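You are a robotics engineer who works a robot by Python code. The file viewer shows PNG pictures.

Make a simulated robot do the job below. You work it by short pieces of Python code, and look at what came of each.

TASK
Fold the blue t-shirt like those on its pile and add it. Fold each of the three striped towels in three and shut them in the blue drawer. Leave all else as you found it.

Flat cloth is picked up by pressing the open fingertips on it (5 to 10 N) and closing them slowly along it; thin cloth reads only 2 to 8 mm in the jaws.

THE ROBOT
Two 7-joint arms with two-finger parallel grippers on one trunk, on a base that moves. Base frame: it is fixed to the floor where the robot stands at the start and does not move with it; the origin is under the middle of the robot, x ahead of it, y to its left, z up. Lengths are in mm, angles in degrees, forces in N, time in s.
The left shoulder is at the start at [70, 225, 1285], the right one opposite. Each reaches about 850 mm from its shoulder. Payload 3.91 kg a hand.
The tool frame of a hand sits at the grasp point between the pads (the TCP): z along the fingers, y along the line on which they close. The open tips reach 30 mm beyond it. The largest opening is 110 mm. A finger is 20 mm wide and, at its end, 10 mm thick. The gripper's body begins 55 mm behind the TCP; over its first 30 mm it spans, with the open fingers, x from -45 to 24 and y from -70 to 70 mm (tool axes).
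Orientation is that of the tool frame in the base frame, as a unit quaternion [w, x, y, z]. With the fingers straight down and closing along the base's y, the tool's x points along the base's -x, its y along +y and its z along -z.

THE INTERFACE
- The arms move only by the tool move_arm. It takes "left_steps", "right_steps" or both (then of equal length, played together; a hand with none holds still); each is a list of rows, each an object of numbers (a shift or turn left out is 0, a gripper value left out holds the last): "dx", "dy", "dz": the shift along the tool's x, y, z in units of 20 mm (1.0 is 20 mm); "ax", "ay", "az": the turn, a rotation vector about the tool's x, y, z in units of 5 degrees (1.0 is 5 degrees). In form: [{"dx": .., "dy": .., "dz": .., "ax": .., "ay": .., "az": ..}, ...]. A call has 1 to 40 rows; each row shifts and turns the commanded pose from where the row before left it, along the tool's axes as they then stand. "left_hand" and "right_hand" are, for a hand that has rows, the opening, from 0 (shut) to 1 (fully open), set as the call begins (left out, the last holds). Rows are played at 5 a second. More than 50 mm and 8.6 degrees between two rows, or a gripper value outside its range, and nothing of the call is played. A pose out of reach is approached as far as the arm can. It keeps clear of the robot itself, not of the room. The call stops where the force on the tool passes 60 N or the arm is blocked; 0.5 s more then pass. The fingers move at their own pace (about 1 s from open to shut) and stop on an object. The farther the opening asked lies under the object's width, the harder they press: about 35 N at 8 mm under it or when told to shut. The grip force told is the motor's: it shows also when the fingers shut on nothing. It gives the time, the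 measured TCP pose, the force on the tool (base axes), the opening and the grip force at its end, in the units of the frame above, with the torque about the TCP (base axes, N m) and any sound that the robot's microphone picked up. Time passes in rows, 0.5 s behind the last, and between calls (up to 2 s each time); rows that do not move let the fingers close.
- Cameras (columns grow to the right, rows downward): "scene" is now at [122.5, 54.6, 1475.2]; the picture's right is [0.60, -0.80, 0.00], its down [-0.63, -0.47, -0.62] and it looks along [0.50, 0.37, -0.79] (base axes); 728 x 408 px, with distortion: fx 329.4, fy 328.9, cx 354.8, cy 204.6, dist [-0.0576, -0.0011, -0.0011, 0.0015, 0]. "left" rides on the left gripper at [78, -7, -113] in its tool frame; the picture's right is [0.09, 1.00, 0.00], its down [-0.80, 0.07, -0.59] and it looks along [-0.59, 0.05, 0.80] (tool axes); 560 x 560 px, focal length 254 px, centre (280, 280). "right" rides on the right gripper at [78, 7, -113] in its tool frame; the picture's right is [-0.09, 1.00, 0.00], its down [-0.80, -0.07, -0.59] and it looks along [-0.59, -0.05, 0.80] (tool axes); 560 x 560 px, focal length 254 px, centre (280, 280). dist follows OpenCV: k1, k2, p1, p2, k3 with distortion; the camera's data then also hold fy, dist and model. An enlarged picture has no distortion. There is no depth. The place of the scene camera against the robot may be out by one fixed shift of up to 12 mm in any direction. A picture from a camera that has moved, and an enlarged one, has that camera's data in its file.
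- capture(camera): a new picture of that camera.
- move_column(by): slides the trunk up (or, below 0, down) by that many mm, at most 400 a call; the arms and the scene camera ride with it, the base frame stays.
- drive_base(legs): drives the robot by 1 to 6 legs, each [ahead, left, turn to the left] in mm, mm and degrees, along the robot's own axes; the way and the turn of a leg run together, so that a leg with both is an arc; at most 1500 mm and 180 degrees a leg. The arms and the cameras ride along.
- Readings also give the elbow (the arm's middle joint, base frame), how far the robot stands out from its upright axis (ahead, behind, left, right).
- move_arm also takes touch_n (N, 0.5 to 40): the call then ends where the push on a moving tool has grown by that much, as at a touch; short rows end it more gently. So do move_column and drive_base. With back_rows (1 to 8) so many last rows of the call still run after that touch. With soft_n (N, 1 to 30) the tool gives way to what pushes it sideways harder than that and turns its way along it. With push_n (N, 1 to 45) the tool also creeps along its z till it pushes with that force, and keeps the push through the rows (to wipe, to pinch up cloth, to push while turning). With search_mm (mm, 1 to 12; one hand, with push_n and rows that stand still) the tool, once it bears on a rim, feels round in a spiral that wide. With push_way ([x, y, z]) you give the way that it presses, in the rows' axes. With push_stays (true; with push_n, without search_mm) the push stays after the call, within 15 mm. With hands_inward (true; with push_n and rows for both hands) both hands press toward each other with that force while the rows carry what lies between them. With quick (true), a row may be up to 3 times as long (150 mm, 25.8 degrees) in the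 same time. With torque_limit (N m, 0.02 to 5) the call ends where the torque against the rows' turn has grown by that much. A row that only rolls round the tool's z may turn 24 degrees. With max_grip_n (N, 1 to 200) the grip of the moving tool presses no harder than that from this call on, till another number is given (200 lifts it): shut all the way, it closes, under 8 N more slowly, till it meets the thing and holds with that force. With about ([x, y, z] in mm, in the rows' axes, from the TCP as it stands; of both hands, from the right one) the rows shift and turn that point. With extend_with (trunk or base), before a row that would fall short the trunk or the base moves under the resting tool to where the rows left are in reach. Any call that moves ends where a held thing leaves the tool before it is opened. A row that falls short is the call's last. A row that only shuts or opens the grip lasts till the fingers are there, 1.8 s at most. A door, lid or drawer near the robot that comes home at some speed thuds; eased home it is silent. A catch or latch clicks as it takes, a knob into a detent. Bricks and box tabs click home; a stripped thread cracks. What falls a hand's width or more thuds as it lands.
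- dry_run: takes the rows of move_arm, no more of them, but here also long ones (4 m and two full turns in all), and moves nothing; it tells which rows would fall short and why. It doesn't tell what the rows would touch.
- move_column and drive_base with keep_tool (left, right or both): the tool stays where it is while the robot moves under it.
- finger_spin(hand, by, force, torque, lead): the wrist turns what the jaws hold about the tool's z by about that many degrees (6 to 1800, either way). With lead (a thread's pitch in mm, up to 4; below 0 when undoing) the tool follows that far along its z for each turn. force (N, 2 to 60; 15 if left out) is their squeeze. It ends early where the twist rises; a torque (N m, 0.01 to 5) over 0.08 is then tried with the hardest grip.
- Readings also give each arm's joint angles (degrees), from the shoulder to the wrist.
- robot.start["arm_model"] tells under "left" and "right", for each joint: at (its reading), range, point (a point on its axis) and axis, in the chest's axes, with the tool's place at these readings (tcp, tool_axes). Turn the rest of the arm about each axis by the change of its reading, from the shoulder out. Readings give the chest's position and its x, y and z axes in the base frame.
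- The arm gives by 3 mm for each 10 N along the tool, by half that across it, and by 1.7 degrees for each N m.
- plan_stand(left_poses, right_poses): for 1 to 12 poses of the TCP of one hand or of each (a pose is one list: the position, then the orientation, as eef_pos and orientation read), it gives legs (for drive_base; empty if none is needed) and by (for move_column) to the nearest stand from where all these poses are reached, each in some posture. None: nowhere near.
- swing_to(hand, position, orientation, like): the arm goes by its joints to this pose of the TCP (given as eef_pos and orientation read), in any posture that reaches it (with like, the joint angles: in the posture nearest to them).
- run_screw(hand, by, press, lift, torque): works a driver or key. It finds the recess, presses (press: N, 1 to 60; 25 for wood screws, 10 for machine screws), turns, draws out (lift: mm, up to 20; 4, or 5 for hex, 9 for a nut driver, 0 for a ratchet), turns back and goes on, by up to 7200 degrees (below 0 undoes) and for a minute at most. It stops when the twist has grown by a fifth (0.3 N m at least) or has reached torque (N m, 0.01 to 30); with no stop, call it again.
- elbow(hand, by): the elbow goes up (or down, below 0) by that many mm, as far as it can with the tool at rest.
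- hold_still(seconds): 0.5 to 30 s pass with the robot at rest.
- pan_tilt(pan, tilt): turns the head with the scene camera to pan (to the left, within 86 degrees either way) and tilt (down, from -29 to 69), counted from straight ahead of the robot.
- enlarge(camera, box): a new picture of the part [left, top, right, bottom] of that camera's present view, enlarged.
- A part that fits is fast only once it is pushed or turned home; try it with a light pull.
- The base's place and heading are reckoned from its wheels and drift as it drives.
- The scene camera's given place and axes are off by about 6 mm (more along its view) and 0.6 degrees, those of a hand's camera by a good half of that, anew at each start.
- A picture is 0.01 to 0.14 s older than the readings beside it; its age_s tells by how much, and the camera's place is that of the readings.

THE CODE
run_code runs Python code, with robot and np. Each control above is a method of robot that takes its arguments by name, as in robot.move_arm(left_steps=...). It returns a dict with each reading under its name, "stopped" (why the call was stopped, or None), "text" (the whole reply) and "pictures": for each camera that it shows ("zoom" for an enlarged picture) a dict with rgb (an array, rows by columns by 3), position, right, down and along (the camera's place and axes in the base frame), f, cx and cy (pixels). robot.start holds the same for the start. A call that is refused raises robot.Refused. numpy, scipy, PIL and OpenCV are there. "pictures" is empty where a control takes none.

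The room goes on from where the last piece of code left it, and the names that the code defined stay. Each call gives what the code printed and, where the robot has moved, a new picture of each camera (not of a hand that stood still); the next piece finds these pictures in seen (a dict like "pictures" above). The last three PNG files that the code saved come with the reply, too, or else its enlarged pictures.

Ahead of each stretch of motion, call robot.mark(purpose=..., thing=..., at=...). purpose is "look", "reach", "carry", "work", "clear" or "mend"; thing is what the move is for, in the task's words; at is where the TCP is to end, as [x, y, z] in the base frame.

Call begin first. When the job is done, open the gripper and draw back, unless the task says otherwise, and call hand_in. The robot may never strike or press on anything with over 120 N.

Request:
begin()

```text
The code runs in /workdir/runs/start0.
clock: 0.0
left_eef_pos: [245.4, 369.2, 838.3]
left_orientation: [-0.001, 0.0, 1.0, -0.001]
left_wrist_force: [0.0, 0.0, 0.0]
left_torque: [0.0, 0.0, 0.0]
left_gripper_width: 110.0
left_gripper_force: 0.0
left_joint angles: [-45.6, 67.1, 14.4, 121.9, -68.9, -30.9, 104.0]
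left_elbow: [3.0, 503.0, 1192.0]
right_eef_pos: [374.6, 26.0, 924.8]
right_orientation: [0.0, 0.001, 1.0, -0.001]
right_wrist_force: [0.0, 0.0, 0.0]
right_torque: [0.0, 0.0, 0.0]
right_gripper_width: 110.0
right_gripper_force: 0.0
right_joint angles: [6.3, -2.8, -41.2, 107.2, 5.0, -113.7, 36.8]
right_elbow: [118.0, -197.0, 989.0]
trunk travel left (down, up): [-780.0, 160.0]
robot x, y, heading: [2.9, -2.5, 0.1]
stands out: [430.0, 260.0, 580.0, 290.0]
chest position: [2.7, 2.6, 1284.6]
chest axes: [[1.0, 0.0, -0.0021], [0.0, 1.0, -0.002], [0.0021, 0.002, 1.0]]
head pan, tilt: [36.6, 51.6]
at 0 s; pictures: scene, right, left
```

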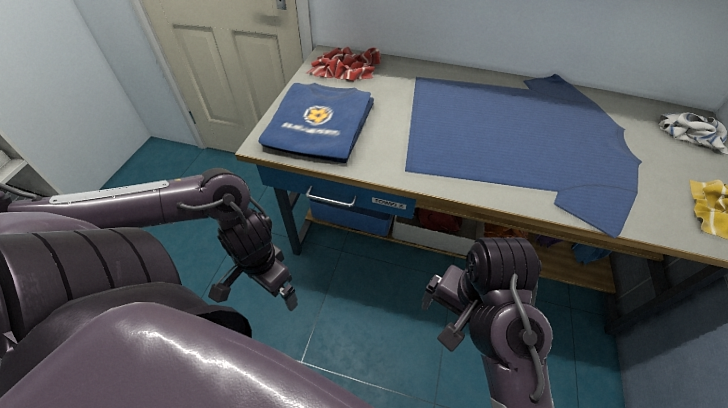

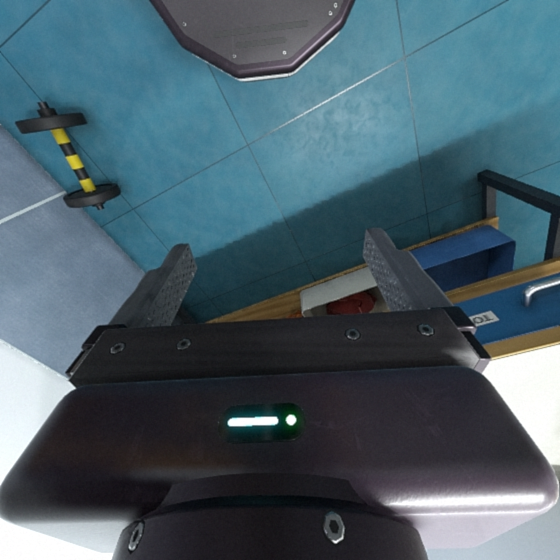

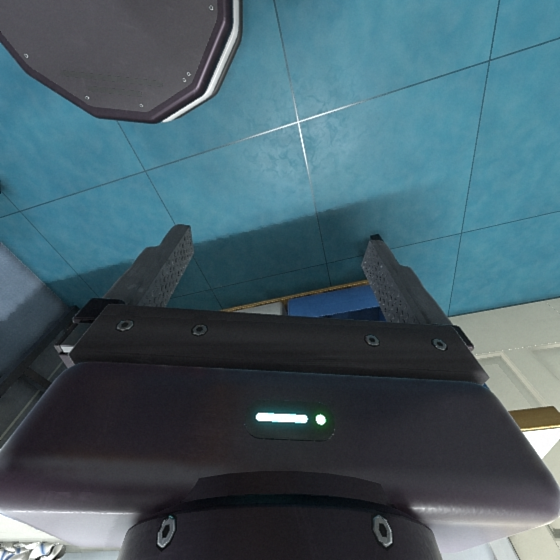

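```python
import numpy as np, cv2, json
from PIL import Image
S=robot.start
for k,v in S.items():
    if k not in('pictures','text'): print(k, v)
p=S['pictures']['scene']
print({k:v for k,v in p.items() if k!='rgb'})
r=robot.enlarge(camera='scene',box=[230,30,490,230])
r=robot.enlarge(camera='scene',box=[390,50,728,260])
print(r['text'])
print({k:v for k,v in r['pictures']['zoom'].items() if k!='rgb'})
```

```text
stopped None
clock 0.0
left_eef_pos [245.4, 369.2, 838.3]
left_orientation [-0.001, 0.0, 1.0, -0.001]
left_wrist_force [0.0, 0.0, 0.0]
left_torque [0.0, 0.0, 0.0]
left_gripper_width 110.0
left_gripper_force 0.0
left_joint angles [-45.6, 67.1, 14.4, 121.9, -68.9, -30.9, 104.0]
left_elbow [3.0, 503.0, 1192.0]
right_eef_pos [374.6, 26.0, 924.8]
right_orientation [0.0, 0.001, 1.0, -0.001]
right_wrist_force [0.0, 0.0, 0.0]
right_torque [0.0, 0.0, 0.0]
right_gripper_width 110.0
right_gripper_force 0.0
right_joint angles [6.3, -2.8, -41.2, 107.2, 5.0, -113.7, 36.8]
right_elbow [118.0, -197.0, 989.0]
trunk travel left (down, up) [-780.0, 160.0]
robot x, y, heading [2.9, -2.5, 0.1]
stands out [430.0, 260.0, 580.0, 290.0]
chest position [2.7, 2.6, 1284.6]
chest axes [[1.0, 0.0, -0.0021], [0.0, 1.0, -0.002], [0.0021, 0.002, 1.0]]
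head pan, tilt [36.6, 51.6]
arm_model {'left': {'at': [-45.62, 67.05, 14.36, 121.86, -68.91, -30.87, 103.99], 'range': [[-66.0, 170.0], [-23.0, 147.0], [-147.0, 147.0], [2.0, 144.0], [-84.0, 84.0], [-115.0, 115.0], [-172.0, 172.0]], 'point': [[67.3, 152.4, 0.6], [67.3, 222.4, 0.8], [42.3, 305.3, -23.6], [0.7, 500.8, -91.2], [250.5, 402.5, -189.1], [241.4, 365.3, -253.6], [241.6, 365.4, -308.6]], 'axis': [[0.0, -1.0, -0.002], [0.7009, 0.0015, -0.7132], [0.2781, -0.9214, 0.2714], [-0.4625, -0.3761, -0.8029], [-0.2082, -0.8342, 0.5107], [-0.9705, 0.241, -0.002], [-0.0026, -0.0024, 1.0]], 'slides': [False, False, False, False, False, False, False], 'tcp': [241.9, 365.7, -443.6], 'tool_axes': [[-1.0, -0.0007, -0.0026], [-0.0007, 1.0, 0.0023], [0.0026, 0.0024, -1.0]]}, 'right': {'at': [6.27, -2.83, -41.24, 107.16, 4.96, -113.72, 36.79], 'range': [[-66.0, 170.0], [-23.0, 147.0], [-147.0, 147.0], [2.0, 144.0], [-84.0, 84.0], [-115.0, 115.0], [-172.0, 172.0]], 'point': [[67.3, -157.6, 0.0], [67.3, -227.6, -0.1], [77.3, -223.0, -89.5], [115.5, -199.0, -295.5], [315.2, -19.3, -198.4], [370.1, 21.7, -167.9], [370.3, 21.9, -222.9]], 'axis': [[0.0, -1.0, -0.002], [-0.9938, 0.0002, -0.1112], [0.1111, 0.0514, -0.9925], [0.6593, -0.7511, 0.0349], [0.3255, 0.2433, -0.9137], [0.5982, -0.8014, -0.0002], [0.0035, 0.0029, -1.0]], 'slides': [False, False, False, False, False, False, False], 'tcp': [370.8, 22.3, -357.9], 'tool_axes': [[-1.0, 0.0009, -0.0034], [0.0009, 1.0, 0.0029], [0.0035, 0.0029, -1.0]]}}
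{'position': array([ 122.5,   54.6, 1475.2]), 'right': array([ 5.964e-01, -8.027e-01,  4.000e-04]), 'down': array([-0.6306, -0.4689, -0.6184]), 'along': array([ 0.4966,  0.3686, -0.7858]), 'f': 329.4, 'cx': 354.8, 'cy': 204.6, 'fy': 328.9, 'dist': array([-0.0576, -0.0011, -0.0011,  0.0015,  0.    ]), 'model': 'radial', 'age_s': 0.016}
1.74 times; it has an f, cx and cy of its own
{'position': array([ 122.5,   54.6, 1475.2]), 'right': array([ 5.964e-01, -8.027e-01,  4.000e-04]), 'down': array([-0.6306, -0.4689, -0.6184]), 'along': array([ 0.4966,  0.3686, -0.7858]), 'f': 574.7, 'cx': -25.4, 'cy': 301.1, 'age_s': 0.016}
at 0 s; pictures: 002_zoom.png, 003_zoom.png
```

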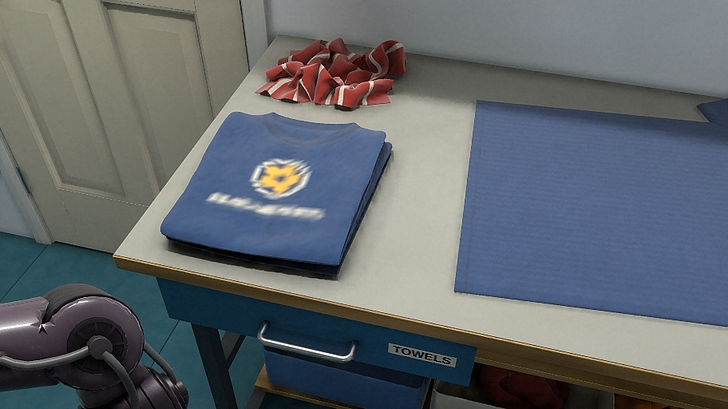

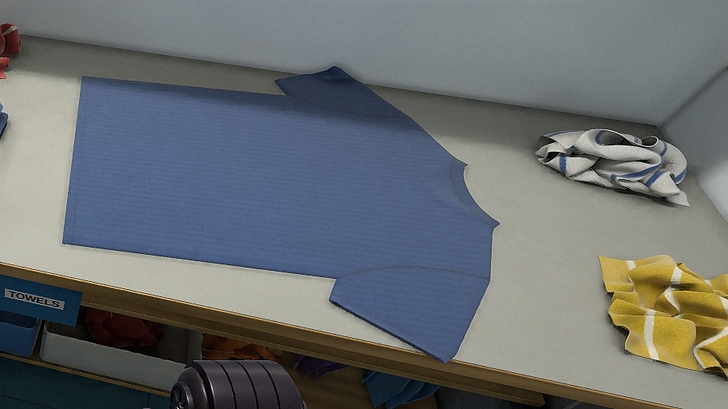

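```python
import os
from scipy.spatial.transform import Rotation as Rot
def ray(p,u,v):
    f=p['f'];fy=p.get('fy',f)
    if 'dist' in p and p['dist'] is not None:
        K=np.array([[f,0,p['cx']],[0,fy,p['cy']],[0,0,1.]])
        x,y=cv2.undistortPointsIter(np.array([[[u,v]]],float),K,np.array(p['dist'],float),None,None,(cv2.TERM_CRITERIA_COUNT|cv2.TERM_CRITERIA_EPS,50,1e-9))[0,0]
    else: x=(u-p['cx'])/f;y=(v-p['cy'])/fy
    d=np.array(p['along'])+x*np.array(p['right'])+y*np.array(p['down'])
    return np.array(p['position'],float),d/np.linalg.norm(d)
def onz(p,u,v,z):
    o,d=ray(p,u,v);return o+d*(z-o[2])/d[2]
def proj(p,P):
    P=np.atleast_2d(np.array(P,float))-np.array(p['position'])
    z=P@p['along'];x=P@p['right']/z;y=P@p['down']/z
    if 'dist' in p and p['dist'] is not None:
        k1,k2,p1,p2,k3=p['dist'];r2=x*x+y*y;s=1+k1*r2+k2*r2*r2+k3*r2**3
        x,y=x*s+2*p1*x*y+p2*(r2+2*x*x),y*s+p1*(r2+2*y*y)+2*p2*x*y
    return np.c_[p['f']*x+p['cx'],p.get('fy',p['f'])*y+p['cy']]
def tri(obs):
    A=np.zeros((3,3));b=np.zeros(3);rs=[ray(*o) for o in obs]
    for o,d in rs:
        M=np.eye(3)-np.outer(d,d);A+=M;b+=M@o
    X=np.linalg.solve(A,b)
    return X,[round(float(np.linalg.norm(np.cross(X-o,d))),1) for o,d in rs]
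np.set_printoptions(precision=1,suppress=True)
P0=S['pictures']
robot.mark(purpose='look',thing='table with the t-shirt and towels',at=S['right_eef_pos'])
r=robot.pan_tilt(pan=-15,tilt=42)
print(r['text'])
P1=robot.capture(camera='scene')['pictures']['scene']
```

```text
clock: 1.6
left_eef_pos: [245.6, 369.4, 838.4]
left_orientation: [-0.002, 0.0, 1.0, -0.002]
left_wrist_force: [-0.2, -0.2, -0.2]
left_torque: [0.04, 0.0, -0.02]
left_gripper_width: 110.0
left_gripper_force: 0.0
left_joint angles: [-45.6, 67.1, 14.4, 121.8, -69.0, -30.7, 104.0]
left_elbow: [3.0, 503.0, 1192.0]
right_eef_pos: [374.8, 26.4, 925.2]
right_orientation: [-0.001, 0.001, 1.0, -0.001]
right_wrist_force: [0.1, -0.2, -0.2]
right_torque: [-0.04, 0.03, -0.06]
right_gripper_width: 110.0
right_gripper_force: 0.0
right_joint angles: [6.4, -2.9, -41.3, 107.1, 5.0, -113.8, 36.8]
right_elbow: [118.0, -197.0, 989.0]
trunk travel left (down, up): [-780.0, 160.0]
robot x, y, heading: [2.9, -2.5, 0.1]
stands out: [430.0, 260.0, 580.0, 290.0]
chest position: [2.7, 2.6, 1284.6]
chest axes: [[1.0, 0.0, -0.0021], [0.0, 1.0, -0.002], [0.0021, 0.002, 1.0]]
head pan, tilt: [-15.0, 42.0]
at 2 s; pictures: scene
```

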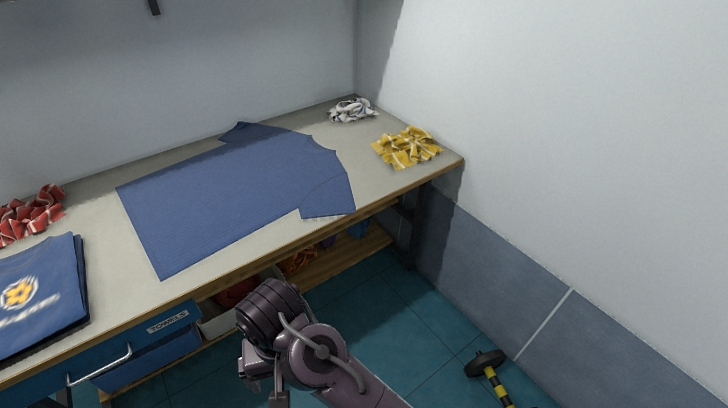

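```python
def save(img,name,scale=1):
    im=Image.fromarray(img)
    if scale!=1: im=im.resize((int(im.width*scale),int(im.height*scale)),Image.LANCZOS)
    im.save(name)
def zoom(cam,box):
    return robot.enlarge(camera=cam,box=box)['pictures']['zoom']
Za=zoom('right',[420,230,560,370])
Zb=zoom('left',[440,370,560,490])
Zc=zoom('scene',[0,270,240,405])
print({k:v for k,v in P1.items() if k!='rgb'})
```

```text
{'position': array([ 146.7,  -22.2, 1490.8]), 'right': array([-0.3, -1. ,  0. ]), 'down': array([-0.6,  0.2, -0.7]), 'along': array([ 0.7, -0.2, -0.7]), 'f': 329.4, 'cx': 354.8, 'cy': 204.6, 'fy': 328.9, 'dist': array([-0.1, -0. , -0. ,  0. ,  0. ]), 'model': 'radial', 'age_s': 0.042}
at 2 s; pictures: 007_zoom.png, 008_zoom.png, 009_zoom.png
```

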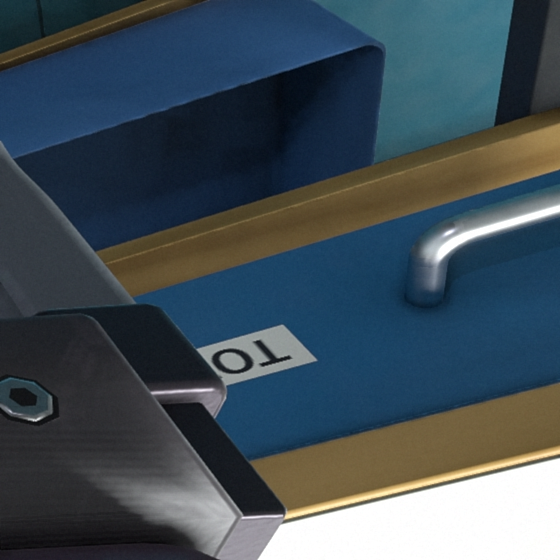

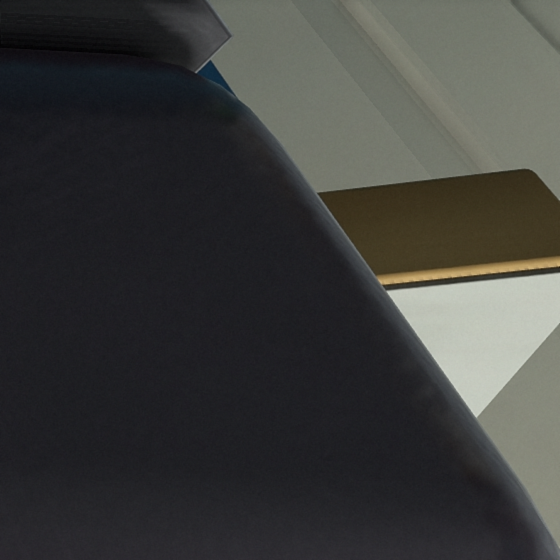

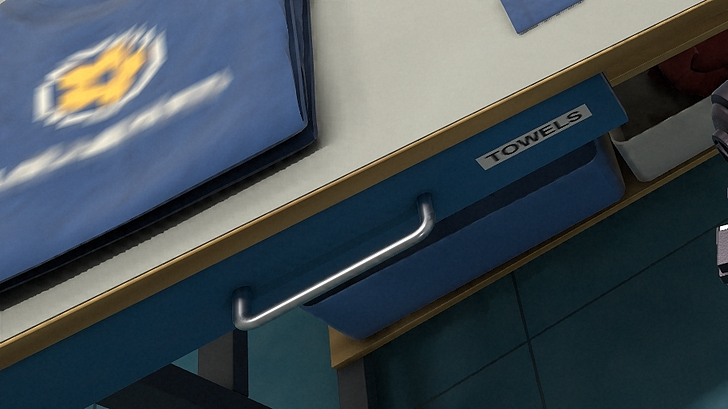

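```python
print(tri([(Za,317,359),(Zc,475,160)]))
print(tri([(Za,283,325),(Zc,486,171)]))
print(tri([(Za,426,297),(Zc,424,200)]))
p0=P0['scene']
print(tri([(Za,317,359),(Zc,475,160),(p0,372.5,196.5)]))
# table top edge rays
for z in (780,800,820,840,860):
    a=onz(p0,236,153.5,z);b=onz(P1,464,158,z);c=onz(Za,290,521,z);d=onz(Za,558,455,z);e=onz(Zb,400,289,z);f=onz(Zb,558,273,z)
    u=(b-a)/np.linalg.norm(b-a);n=np.array([-u[1],u[0],0])
    print(z,a,b,np.linalg.norm(b-a),[round((q-a)@n) for q in(c,d,e,f)],np.degrees(np.arctan2(n[1],n[0])))
```

```text
(array([645.3, 382.2, 726.1]), [1.0, 1.0])
(array([642.8, 379.5, 707. ]), [0.9, 0.9])
(array([623.1, 426.2, 714.4]), [0.4, 0.4])
(array([647.4, 382.4, 726.1]), [2.7, 1.1, 3.5])
780 [504.  795.9 780. ] [1058.7 -704.5  780. ] 1599.5622171202367 [12, 10, 21, 21] 20.290714735349315
800 [493.  774.5 800. ] [1033.  -685.3  800. ] 1556.4623913982593 [-7, -9, -19, -18] 20.300929512769656
820 [482.  753.2 820. ] [1007.3 -666.1  820. ] 1513.3626179651608 [-26, -27, -58, -58] 20.31172611355391
840 [471.  731.9 840. ] [ 981.7 -646.9  840. ] 1470.2629014193801 [-44, -46, -97, -97] 20.323155704187965
860 [460.1 710.6 860. ] [ 956.  -627.7  860. ] 1427.1632469148362 [-63, -64, -137, -136] 20.33527563178272
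at 2 s; pictures: none, as the robot has not moved
```

```python
TH=np.radians(20.3); ZT=791.
def setT(th,o):
    global TH,EX,EY,O,RT
    TH=th;EX=np.array([np.cos(th),np.sin(th),0]);EY=np.array([-np.sin(th),np.cos(th),0]);O=np.array(o,float);RT=np.c_[EX,EY,[0,0,1]]
setT(TH,[0,0,0])
def T2B(p): return O+np.array(p,float)@RT.T
def B2T(p): return (np.array(p,float)-O)@RT
def ortho(p,x0,x1,y0,y1,z=None,s=1.0,grid=50):
    # table frame: up = +X (into the table), left = +Y
    z=ZT if z is None else z
    ys=np.arange(y1,y0,-1/s);xs=np.arange(x1,x0,-1/s)
    YY,XX=np.meshgrid(ys,xs)
    Pb=T2B(np.c_[XX.ravel(),YY.ravel(),np.full(XX.size,z)])
    uv=proj(p,Pb).astype(np.float32)
    dz=(Pb-p['position'])@p['along']
    ang=dz/np.linalg.norm(Pb-p['position'],axis=1)
    uv[ang<0.45]=-10
    im=cv2.remap(np.ascontiguousarray(p['rgb']),uv[:,0].reshape(XX.shape),uv[:,1].reshape(XX.shape),cv2.INTER_CUBIC)
    if grid: im=drawgrid(im,x0,x1,y0,y1,s,grid)
    return im
def drawgrid(im,x0,x1,y0,y1,s,grid):
    ov=im.copy()
    for x in range(int(np.ceil(x0/grid))*grid,int(x1)+1,grid):
        v=int(round((x1-x)*s));cv2.line(ov,(0,v),(im.shape[1],v),(255,255,255) if x%100 else (0,255,0),1)
    for y in range(int(np.ceil(y0/grid))*grid,int(y1)+1,grid):
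        u=int(round((y1-y)*s));cv2.line(ov,(u,0),(u,im.shape[0]),(255,255,255) if y%100 else (0,255,0),1)
    im=cv2.addWeighted(ov,0.25,im,0.75,0)
    for x in range(int(np.ceil(x0/100))*100,int(x1)+1,100):
        cv2.putText(im,str(x),(2,int((x1-x)*s)+4),0,0.4,(255,255,0),1,cv2.LINE_AA)
    for y in range(int(np.ceil(y0/100))*100,int(y1)+1,100):
        cv2.putText(im,str(y),(int((y1-y)*s)-14,12),0,0.4,(255,255,0),1,cv2.LINE_AA)
    return im
save(ortho(p0,600,1500,-1150,700,s=0.8),'o0.png')
save(ortho(P1,600,1500,-1150,700,s=0.8),'o1.png')
```

```text
at 2 s; pictures: o0.png, o1.png
```

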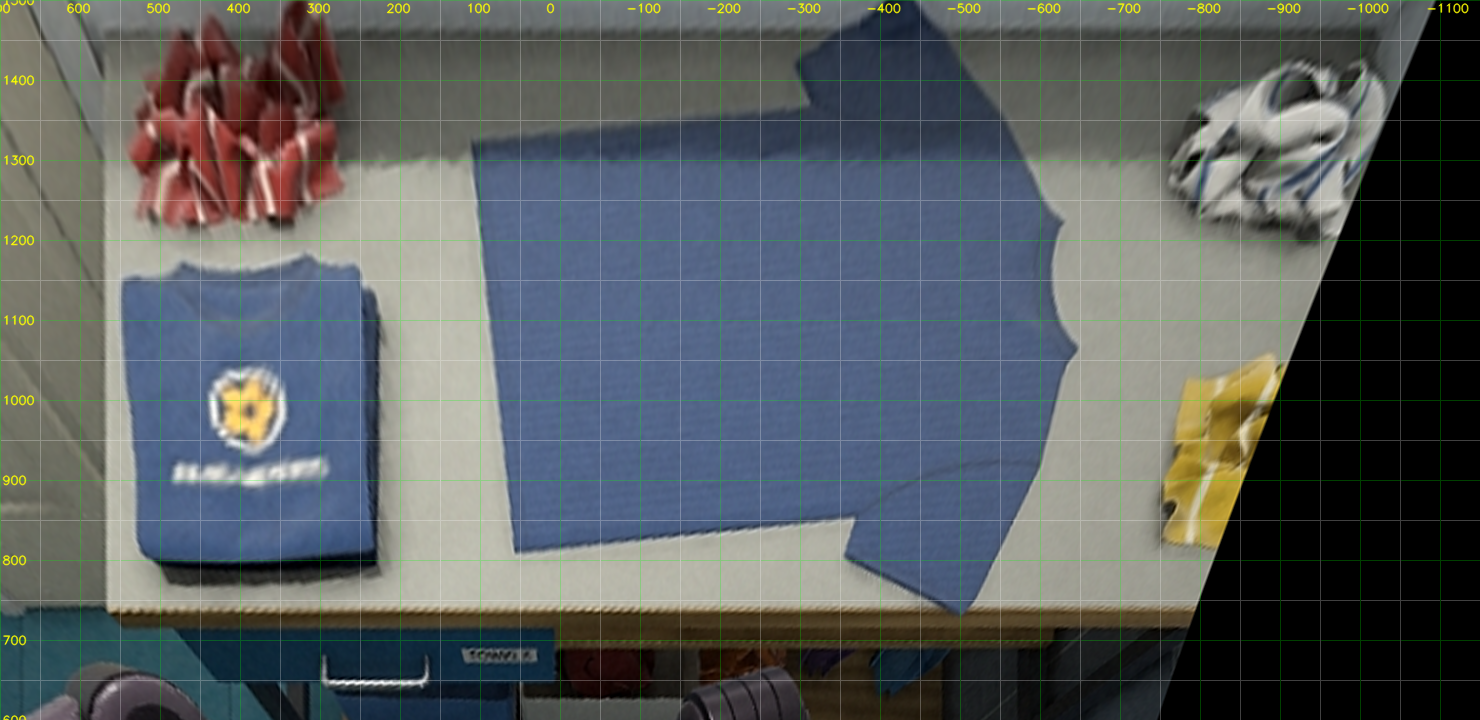

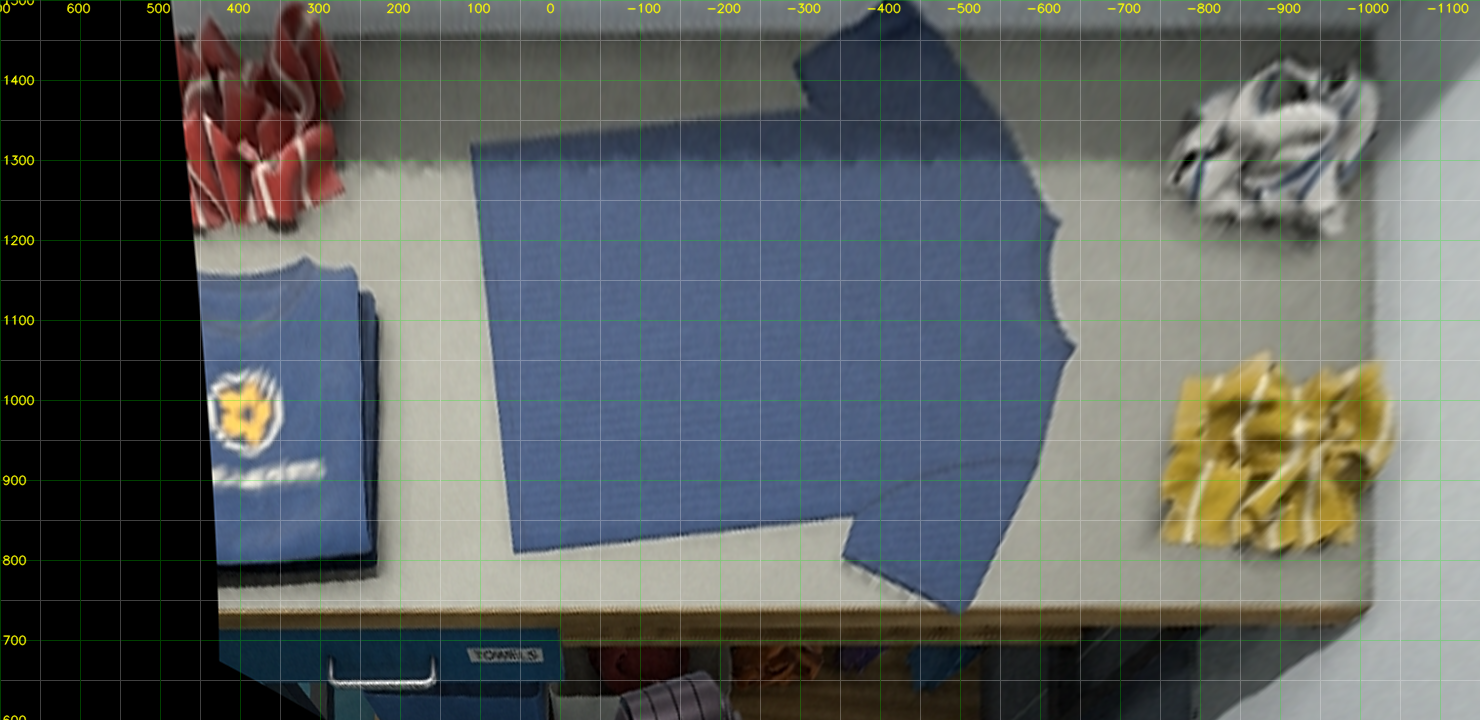

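```python
Zy=zoom('scene',[320,85,470,180])
r=robot.pan_tilt(pan=30,tilt=22)
P2=robot.capture(camera='scene')['pictures']['scene']
Zp=zoom('scene',[215,255,375,385])
```

```text
at 3 s; pictures: scene, 010_zoom.png, 013_zoom.png
```

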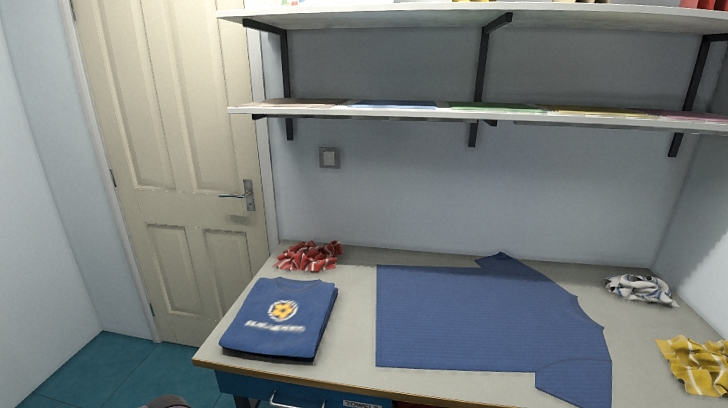

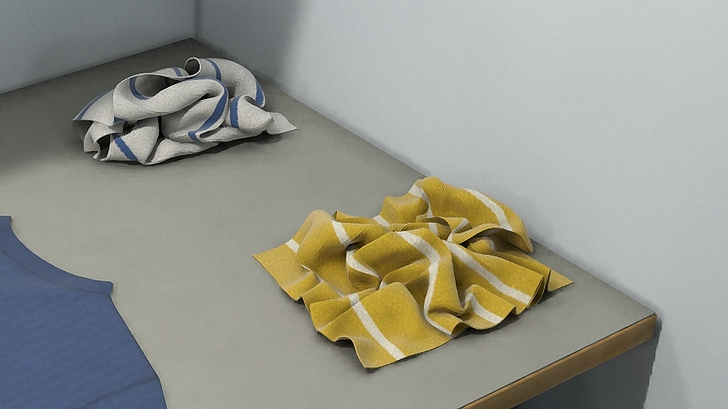

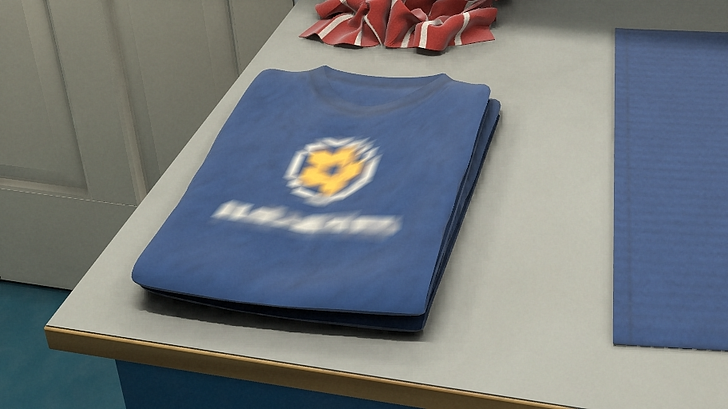

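```python
def onX(p,u,v,X):
    o,d=ray(p,u,v);o=B2T(o);d=d@RT;return o+d*(X-o[0])/d[0]
def onY(p,u,v,Y):
    o,d=ray(p,u,v);o=B2T(o);d=d@RT;return o+d*(Y-o[1])/d[1]
def onZ(p,u,v,z): return B2T(onz(p,u,v,z))
print('shelf at wall',onX(P2,290,117,1460),onX(P2,473,122,1460),onX(P2,290,139,1460),onX(P2,330,157,1460))
for X in(1200,1240,1280):print(X,onX(P2,228,110,X),onX(P2,480,115,X),onX(P2,228,113,X))
pr=P0['right'];pl=P0['left']
print('dumbbell',onZ(pr,52,122,50),onZ(pr,92,196,50),onZ(P1,484,364,50))
print('wall floor',onZ(P1,520,368,0),onZ(P1,440,290,0),onZ(P1,560,403,0))
print('left wall',onZ(P2,103,331,0),onZ(P2,22,400,0),onZ(P2,160,343,0))
for z in (100,200,250,300):
    print(z,[onz(pr,u,v,z)[:2] for u,v in[(242,79),(285,75),(185,50),(340,22)]],[onz(pl,u,v,z)[:2] for u,v in[(163,121),(90,117),(215,80),(40,80),(240,35)]])
# lower shelf
print(tri([(p0,306,218),(pr,498,217)]),B2T(tri([(p0,306,218),(pr,498,217)])[0]))
for z in(150,200,250,300): print(z,onZ(p0,306,218,z),onZ(p0,610,290,z),onZ(P1,393,240,z),onZ(pr,498,217,z),onZ(pr,290,291,z),onZ(pl,300,293,z))
print('leg',onZ(p0,295,256,0),onZ(pr,480,172,0),onZ(P1,410,268,0))
```

```text
shelf at wall [1460.   493.8 1355.7] [1460.  -220.9 1354.1] [1460.   500.3 1265.7] [1460.   330.8 1195.9]
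1200 [1200.   614.3 1410.2] [1200.  -193.7 1409.7] [1200.   615.7 1400.3]
1240 [1240.   637.8 1405.7] [1240.  -201.3 1405.2] [1240.   639.3 1395.4]
1280 [1280.   661.3 1401.2] [1280.  -208.8 1400.7] [1280.   662.8 1390.6]
dumbbell [  35.  -788.9   50. ] [ 267.3 -871.7   50. ] [ 270.2 -858.    50. ]
wall floor [  166.1 -1001.1    -0. ] [  666.8 -1007.8     0. ] [  -27.2 -1012.2     0. ]
left wall [1426.3 1878.9    0. ] [ 882.2 1891.8    0. ] [1420.8 1435.6    0. ]
100 [array([254.4, -74. ]), array([256.6,  51. ]), array([ 178.5, -219.3]), array([161.4, 203.2])] [array([260.6,  35.2]), array([ 269.1, -168.7]), array([154.9, 188.6]), array([ 195.6, -270.9]), array([ 62.6, 254.6])]
200 [array([258.8, -62.5]), array([260.8,  49.1]), array([ 191. , -192.3]), array([175.7, 185.2])] [array([249.6,  73.7]), array([ 257.1, -106.2]), array([156.3, 209. ]), array([ 192.3, -196.5]), array([ 74.9, 267.3])]
250 [array([261.1, -56.8]), array([262.8,  48.2]), array([ 197.2, -178.9]), array([182.9, 176.1])] [array([244.1,  92.9]), array([251.1, -75. ]), array([157. , 219.2]), array([ 190.6, -159.2]), array([ 81. , 273.6])]
300 [array([263.3, -51.1]), array([264.9,  47.3]), array([ 203.5, -165.4]), array([190. , 167.1])] [array([238.6, 112.1]), array([245.1, -43.8]), array([157.7, 229.5]), array([ 188.9, -122. ]), array([ 87.2, 279.9])]
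(array([774.2, 859.8,  80.1]), [5.3, 5.3]) [1024.4  537.8   80.1]
150 [985.3 510.1 150. ] [ 989.3 -909.3  150. ] [ 986.4 -937.2  150. ] [965.3 494.  150. ] [ 956.3 -339.2  150. ] [936.1 187.5 150. ]
200 [953.1 491.2 200. ] [ 957.  -874.6  200. ] [ 954.4 -905.   200. ] [927.2 462.3 200. ] [ 918.8 -324.1  200. ] [895.2 193.4 200. ]
250 [921.  472.3 250. ] [ 924.7 -840.   250. ] [ 922.5 -872.7  250. ] [889.2 430.5 250. ] [ 881.2 -309.   250. ] [854.4 199.3 250. ]
300 [888.9 453.3 300. ] [ 892.5 -805.4  300. ] [ 890.5 -840.4  300. ] [851.2 398.7 300. ] [ 843.7 -293.9  300. ] [813.6 205.2 300. ]
leg [842.2 533.    0. ] [844.3 520.9   0. ] [ 866.5 -976.     0. ]
at 3 s; pictures: none, as the robot has not moved
```

```python
import time
from scipy.spatial.transform import Slerp
ST=dict(r)
def q2R(q): return Rot.from_quat([q[1],q[2],q[3],q[0]]).as_matrix()
def R2q(R):
    x,y,z,w=Rot.from_matrix(R).as_quat();return [float(w),float(x),float(y),float(z)]
def pose(h): return np.array(ST[h+'_eef_pos'],float),q2R(ST[h+'_orientation'])
def rows_from(p,R,seq):
    out=[]
    for p2,R2 in seq:
        d=R.T@(p2-p)/20;a=np.degrees(Rot.from_matrix(R.T@R2).as_rotvec())/5
        out.append(dict(dx=float(d[0]),dy=float(d[1]),dz=float(d[2]),ax=float(a[0]),ay=float(a[1]),az=float(a[2])));p,R=p2,R2
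    return out
p,R=pose('right')
for tgt in ([100,0,800],[0,0,600],[0,0,1000],[100,0,1200]):
    seq=[(p+(np.array(tgt)-p)*k/20,R) for k in range(1,21)]
    d=robot.dry_run(right_steps=rows_from(p,R,seq));print(tgt,d['text'])
print(d.keys())
```

```text
[100, 0, 800] every row is in reach
[0, 0, 600] right hand would fall short: row 18, 19, 20 (row 18: the arm would meet the robot's body; short by 16.0 mm and 0.0 degrees; no clear posture reaches the last pose from here; it does with the base -71.0 mm ahead and 71.0 to the left; it does with the tool turned by [-21.0, 21.0, 0.0] degrees about the base axes; with extend_with the robot looks for a place from which the rows are in reach)
[0, 0, 1000] right hand would fall short: row 3, 4, 5, 6, 7, 8, 9, 10, 12, 13, 14, 15, 16, 17, 18, 19, 20 (row 3: joint 6 at its end (1 is at the shoulder); short by 19.0 mm and 0.0 degrees; the last pose is in reach with the trunk moved by -550.0 mm; with extend_with the robot looks for a place from which the rows are in reach)
[100, 0, 1200] right hand would fall short: row 1, 2, 3, 4, 5, 6, 7, 8, 9, 10, 11, 12, 13, 14, 15, 16, 17, 18, 19, 20 (row 1: joint 6 at its end (1 is at the shoulder); short by 7.0 mm and 0.0 degrees; no clear posture reaches the last pose from here; it does with the base -71.0 mm ahead and 71.0 to the left and the trunk moved by -150.0; with extend_with the robot looks for a place from which the rows are in reach)
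dict_keys(['stopped', 'text', 'right hand would fall short', 'pictures'])
at 3 s; pictures: scene
```

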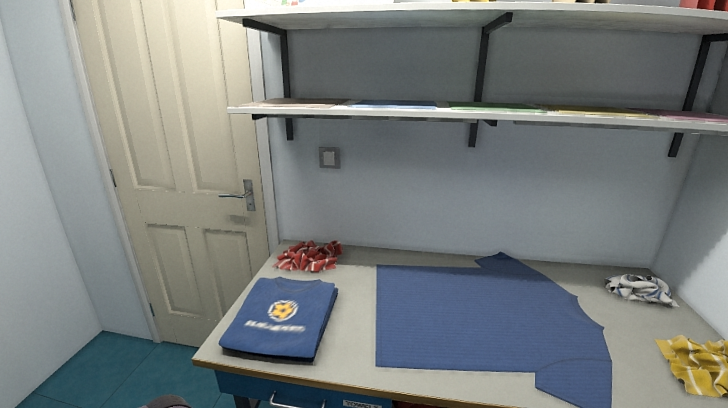

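```python
from scipy.optimize import least_squares
AM=S['arm_model']
def rodr(a,t):
    K=np.array([[0,-a[2],a[1]],[a[2],0,-a[0]],[-a[1],a[0],0]]);return np.eye(3)+np.sin(t)*K+(1-np.cos(t))*K@K
MOD={}
for h in('left','right'):
    m=AM[h];ax=np.array(m['axis']);ax/=np.linalg.norm(ax,axis=1)[:,None]
    U,_,Vt=np.linalg.svd(np.array(m['tool_axes']).T)
    MOD[h]=dict(at=np.array(m['at']),ax=ax,pt=np.array(m['point']),tcp=np.array(m['tcp']),R=U@Vt,rg=np.array(m['range']))
def fk(h,q):
    m=MOD[h];R=np.eye(3);t=np.zeros(3);pts=[];axs=[]
    for i in range(7):
        pts.append(R@m['pt'][i]+t);axs.append(R@m['ax'][i])
        Ri=rodr(m['ax'][i],np.radians(q[i]-m['at'][i]))
        t=t+R@(m['pt'][i]-Ri@m['pt'][i]);R=R@Ri
    return R@m['tcp']+t,R@m['R'],np.array(pts),np.array(axs)
def ik(h,p,R,q0,it=80,margin=3):
    q=np.array(q0,float);rg=MOD[h]['rg'];lo=rg[:,0]+margin;hi=rg[:,1]-margin;q=np.clip(q,lo,hi)
    for k in range(it):
        pc,Rc,pts,axs=fk(h,q)
        e=np.r_[p-pc,200*Rot.from_matrix(R@Rc.T).as_rotvec()]
        if np.linalg.norm(e)<0.3:break
        J=np.vstack([np.cross(axs,pc-pts).T,200*axs.T])
        act=np.ones(7)
        for _ in range(3):
            Ja=J*act;dq=Ja.T@np.linalg.solve(Ja@Ja.T+100*np.eye(6),e)
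            dq=np.degrees(dq);s=np.abs(dq).max();dq=dq*min(1,15/max(s,1e-9))
            bad=((q<=lo+1e-6)&(dq<0))|((q>=hi-1e-6)&(dq>0))
            if not (bad&(act>0)).any():break
            act[bad]=0
        q=np.clip(q+dq,lo,hi)
    pc,Rc,pts,axs=fk(h,q)
    return q,float(np.linalg.norm(np.r_[p-pc,200*Rot.from_matrix(R@Rc.T).as_rotvec()]))
def Rz(a): return rodr([0,0,1],np.radians(a))
def Ry(a): return rodr([0,1,0],np.radians(a))
def Rx(a): return rodr([1,0,0],np.radians(a))
RD=np.diag([-1.,1,-1])
def ori(roll=0,tilt=0,az=0):
    """roll: yaw of the hand (0: camera on the robot's side, closing along Y; 180: camera on far side; +90 camera on the right(-Y); -90 camera on the left(+Y)); tilt: fingers lean to point toward azimuth az"""
    return Rz(az)@Ry(-tilt)@Rz(-az)@Rz(roll)@RD
rng=np.random.default_rng(0)
def ikall(h,p,R,n=12):
    sol=[]
    for k in range(n):
        rg=MOD[h]['rg'];q0=rg[:,0]+(rg[:,1]-rg[:,0])*(0.15+0.7*rng.random(7))
        q,e=ik(h,np.array(p,float),R,q0,60)
        if e<1: sol.append(q)
    return sol
for h in('left','right'):
    print(fk(h,np.zeros(7))[:2])
    sg=1 if h=='left' else -1
    for roll in(0,90,-90,180):
        for x,tilt in((300,0),(450,0),(600,0),(700,25),(780,45)):
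            s=ikall(h,[x,sg*250,-400],ori(roll,tilt),8)
            best=max(s,key=lambda q:np.min(np.minimum(q-MOD[h]['rg'][:,0],MOD[h]['rg'][:,1]-q))) if s else None
            print(h,roll,x,tilt,len(s),best)
```

```text
(array([  69. ,  224.2, -849.3]), array([[-1.,  0.,  0.],
       [ 0.,  1.,  0.],
       [-0.,  0., -1.]]))
left 0 300 0 4 [  97.4   63.5 -132.   128.3  -59.   -18.1  148.5]
left 0 450 0 0 None
left 0 600 0 5 [ 35.8   1.5  12.8  60.4 -46.2 -98.5  34.7]
left 0 700 25 5 [ 45.4  18.7 -22.8  49.8 -44.9 -54.1  55.5]
left 0 780 45 6 [ 57.7  19.8 -58.1  34.5 -23.2 -22.5  67.1]
left 90 300 0 7 [  71.9   69.2 -102.3  127.3  -69.7  -22.4 -125.2]
left 90 450 0 6 [   4.4    9.8   -8.7  103.    33.7 -109.    65.9]
left 90 600 0 4 [ 36.7   1.8  13.5  58.9 -50.9 -98.4 128.8]
left 90 700 25 7 [ 36.6   6.3  -1.3  56.6 -17.1 -67.3 106. ]
left 90 780 45 7 [ 47.5  12.2 -22.9  36.6 -14.9 -33.4 121.2]
left -90 300 0 3 [ 47.8  69.1 -75.1 126.4 -77.6 -25.9  52.4]
left -90 450 0 6 [   4.2    9.3   -8.2  103.1   32.3 -108.9 -113.3]
left -90 600 0 6 [ 31.5   1.4   3.6  66.9  -4.  -98.6 -89.8]
left -90 700 25 7 [  81.4   26.2 -110.9   50.3  -43.7   -2.5   28.8]
left -90 780 45 8 [ 50.8  15.9 -35.6  35.8 -19.  -29.8 -44.8]
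left 180 300 0 6 [  83.1   67.7 -115.2  127.7  -65.6  -20.7  -33.9]
left 180 450 0 4 [ 69.3  52.2 -88.2  96.4 -76.6 -13.9 -47.7]
left 180 600 0 5 [ 78.   26.2 -96.   48.2 -74.5  -0.5 -67.6]
left 180 700 25 6 [  44.5   17.9  -20.7   50.2  -43.6  -55.4 -126.9]
left 180 780 45 8 [  52.6   17.3  -41.9   35.3  -20.6  -27.8 -128.3]
(array([  69.1, -225.9, -850.1]), array([[-1., -0.,  0.],
       [-0.,  1.,  0.],
       [-0.,  0., -1.]]))
right 0 300 0 4 [ -15.8   33.   -25.8  127.3   71.9 -111.8  -34.5]
right 0 450 0 7 [   3.8   -5.6   11.2  104.2  -20.9 -108.1    9. ]
right 0 600 0 5 [ 31.5   1.3   2.2  67.2  -0.6 -98.8  -1.9]
right 0 700 25 6 [ 44.4  17.5 -20.7  50.7 -43.2 -56.1  52.9]
right 0 780 45 6 [ 49.5  14.6 -31.4  36.5 -17.4 -31.6  40.6]
right 90 300 0 5 [ -25.2  -12.7   13.5  130.8  -22.7 -104.3  -85.6]
right 90 450 0 6 [  89.8   48.7 -116.1   99.   -64.1   -4.1   49.4]
right 90 600 0 5 [ 31.5   1.5   1.   67.1   4.  -98.8 -95.6]
right 90 700 25 6 [ 67.2  27.4 -75.7  46.8 -52.3 -21.6   6.5]
right 90 780 45 7 [ 50.1  15.1 -33.6  36.3 -18.1 -31.  -47.1]
right -90 300 0 4 [  98.3   62.  -132.9  128.6  -58.7  -18.  -120. ]
right -90 450 0 5 [   7.8  -12.4   21.1  101.9  -45.1 -110.7  113.3]
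right -90 600 0 3 [ 32.4   1.    7.1  65.9 -20.7 -98.8 104. ]
right -90 700 25 7 [ 36.1   4.2  -0.1  57.3 -10.9 -68.2  99.4]
right -90 780 45 6 [ 47.8  12.6 -25.   37.1 -15.1 -33.4 123.4]
right 180 300 0 8 [ 68.6  68.5 -98.5 127.3 -71.5 -23.1 -34.3]
right 180 450 0 6 [  78.4   51.1 -100.5   97.5  -71.7   -9.7  -44.5]
right 180 600 0 5 [ 39.5   0.7 -10.4  54.6  62.4 -97.9 125.5]
right 180 700 25 7 [ 69.2  27.6 -80.8  47.2 -51.6 -18.7 -80.3]
right 180 780 45 7 [  74.3   19.4 -110.8   35.6  -21.    -6.8  -66.5]
at 3 s; pictures: none, as the robot has not moved
```

```python
def upd(r,show=False):
    global ST
    for k,v in r.items():
        if k not in('pictures',): ST[k]=v
    if r.get('stopped'): print('STOPPED:',r['stopped'])
    extra=[l for l in r['text'].split('\n') if not any(l.startswith(k) for k in('clock','left_','right_','trunk travel','robot x','stands out','chest ','head pan'))]
    if extra: print('|'.join(extra))
    if show: status()
    return r
def base():
    x,y,a=ST['robot x, y, heading'];t=B2T([x,y,0]);return np.array([t[0],t[1],a-np.degrees(TH)])
def tpose(h):
    p,R=pose(h);return B2T(p),RT.T@R
def status():
    print('t',ST['clock'],'base(T)',base(),'chest z',ST['chest position'][2],'head',ST['head pan, tilt'])
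    for h in('left','right'):
        p,R=tpose(h)
        print(' ',h,p,'z',np.round(R[:,2],2).tolist(),'x',np.round(R[:,0],2).tolist(),'w',ST[h+'_gripper_width'],'gf',ST[h+'_gripper_force'],'F',np.array(ST[h+'_wrist_force'])@RT,'q',np.round(ST[h+'_joint angles']).astype(int).tolist(),'elb',B2T(ST[h+'_elbow']).round())
def leg_to(X,Y,hd,frm=None):
    b=base() if frm is None else np.array(frm,float)
    d=(Rz(-b[2])@np.array([X-b[0],Y-b[1],0]))[:2];th=np.radians(hd-b[2])
    if abs(th)>1e-4:
        V=np.array([[np.sin(th),-(1-np.cos(th))],[1-np.cos(th),np.sin(th)]])/th;d=np.linalg.solve(V,d)
    return [float(d[0]),float(d[1]),float(hd-b[2])]
def mark(purpose,thing,at): robot.mark(purpose=purpose,thing=thing,at=[float(v) for v in T2B(at)])
def cap(c): return robot.capture(camera=c)['pictures'][c]
mark('reach','blue t-shirt',[835,35,830])
upd(robot.drive_base(legs=[leg_to(370,-225,0)]),True)
upd(robot.pan_tilt(pan=0,tilt=52))
upd(robot.move_column(by=-60),True)
P3=cap('scene')
save(ortho(P3,650,1550,-1100,650,s=0.85),'o0.png')
```

```text
t 6.4 base(T) [ 366.1 -213.1    0.6] chest z 1284.6 head [30.1, 22.0]
  left [607.6 159.9 838.4] z [-0.0, -0.0, -1.0] x [-1.0, -0.02, 0.0] w 110.0 gf 0.0 F [ 1.6 -0.6  4.1] q [-46, 67, 14, 122, -69, -31, 104] elb [ 363.  290. 1192.]
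  right [ 741.8 -181.6  924.7] z [-0.0, -0.0, -1.0] x [-1.0, -0.01, 0.0] w 110.0 gf 0.0 F [-1.   0.4  1.8] q [6, -3, -41, 107, 5, -114, 37] elb [ 488. -408.  989.]
t 9.1 base(T) [ 366.1 -213.1    0.7] chest z 1224.5 head [0.1, 52.0]
  left [607.2 159.9 779. ] z [-0.0, -0.0, -1.0] x [-1.0, -0.02, 0.0] w 110.0 gf 0.1 F [2.1 0.4 2.3] q [-46, 67, 14, 122, -69, -31, 104] elb [ 364.  291. 1133.]
  right [ 741.4 -181.6  865.6] z [-0.0, -0.0, -1.0] x [-1.0, -0.01, 0.0] w 110.0 gf 0.0 F [-1.9 -1.4  0.2] q [6, -3, -41, 107, 5, -114, 37] elb [ 488. -408.  929.]
at 9 s; pictures: scene, right, left, o0.png
```

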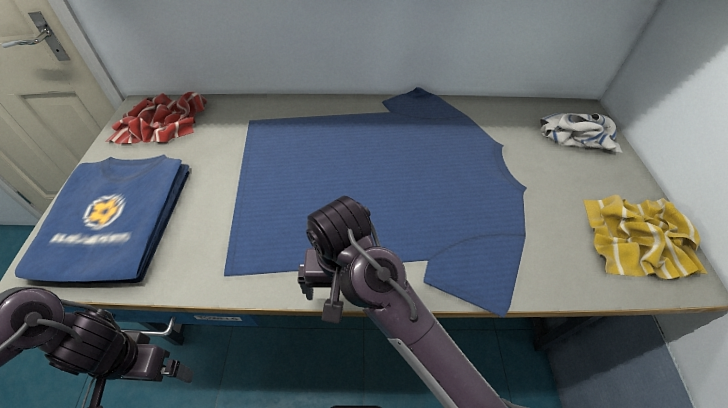

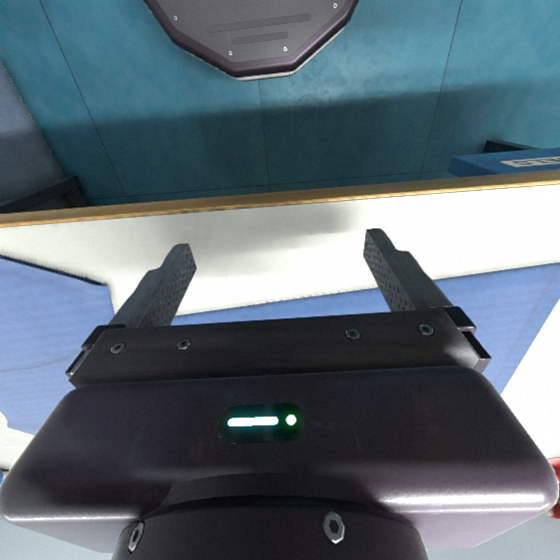

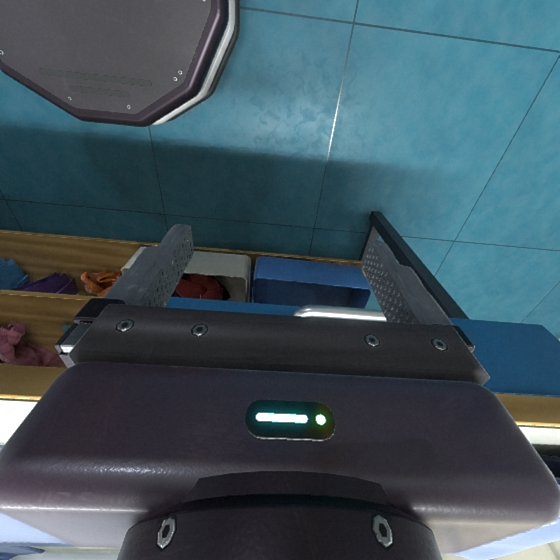

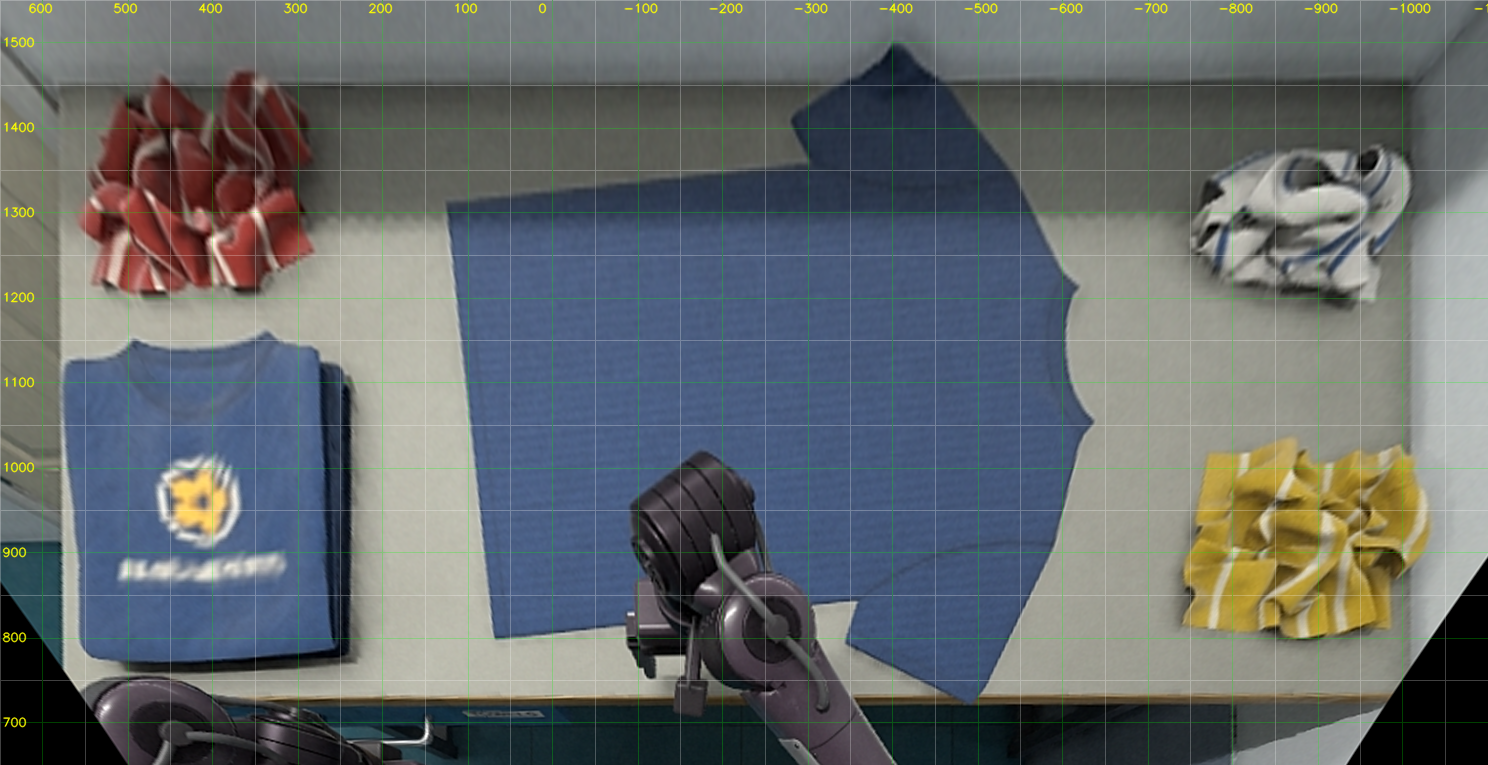

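```python
R3=cap('right');L3=cap('left')
save(ortho(R3,680,1000,-600,200,s=1.6),'o0.png')
Zp3=zoom('scene',[5,140,205,295]);save(Zp3['rgb'],'z1.png')
Zr3=zoom('scene',[95,80,225,153]);save(Zr3['rgb'],'z2.png')
```

```text
at 9 s; pictures: o0.png, z1.png, z2.png
```

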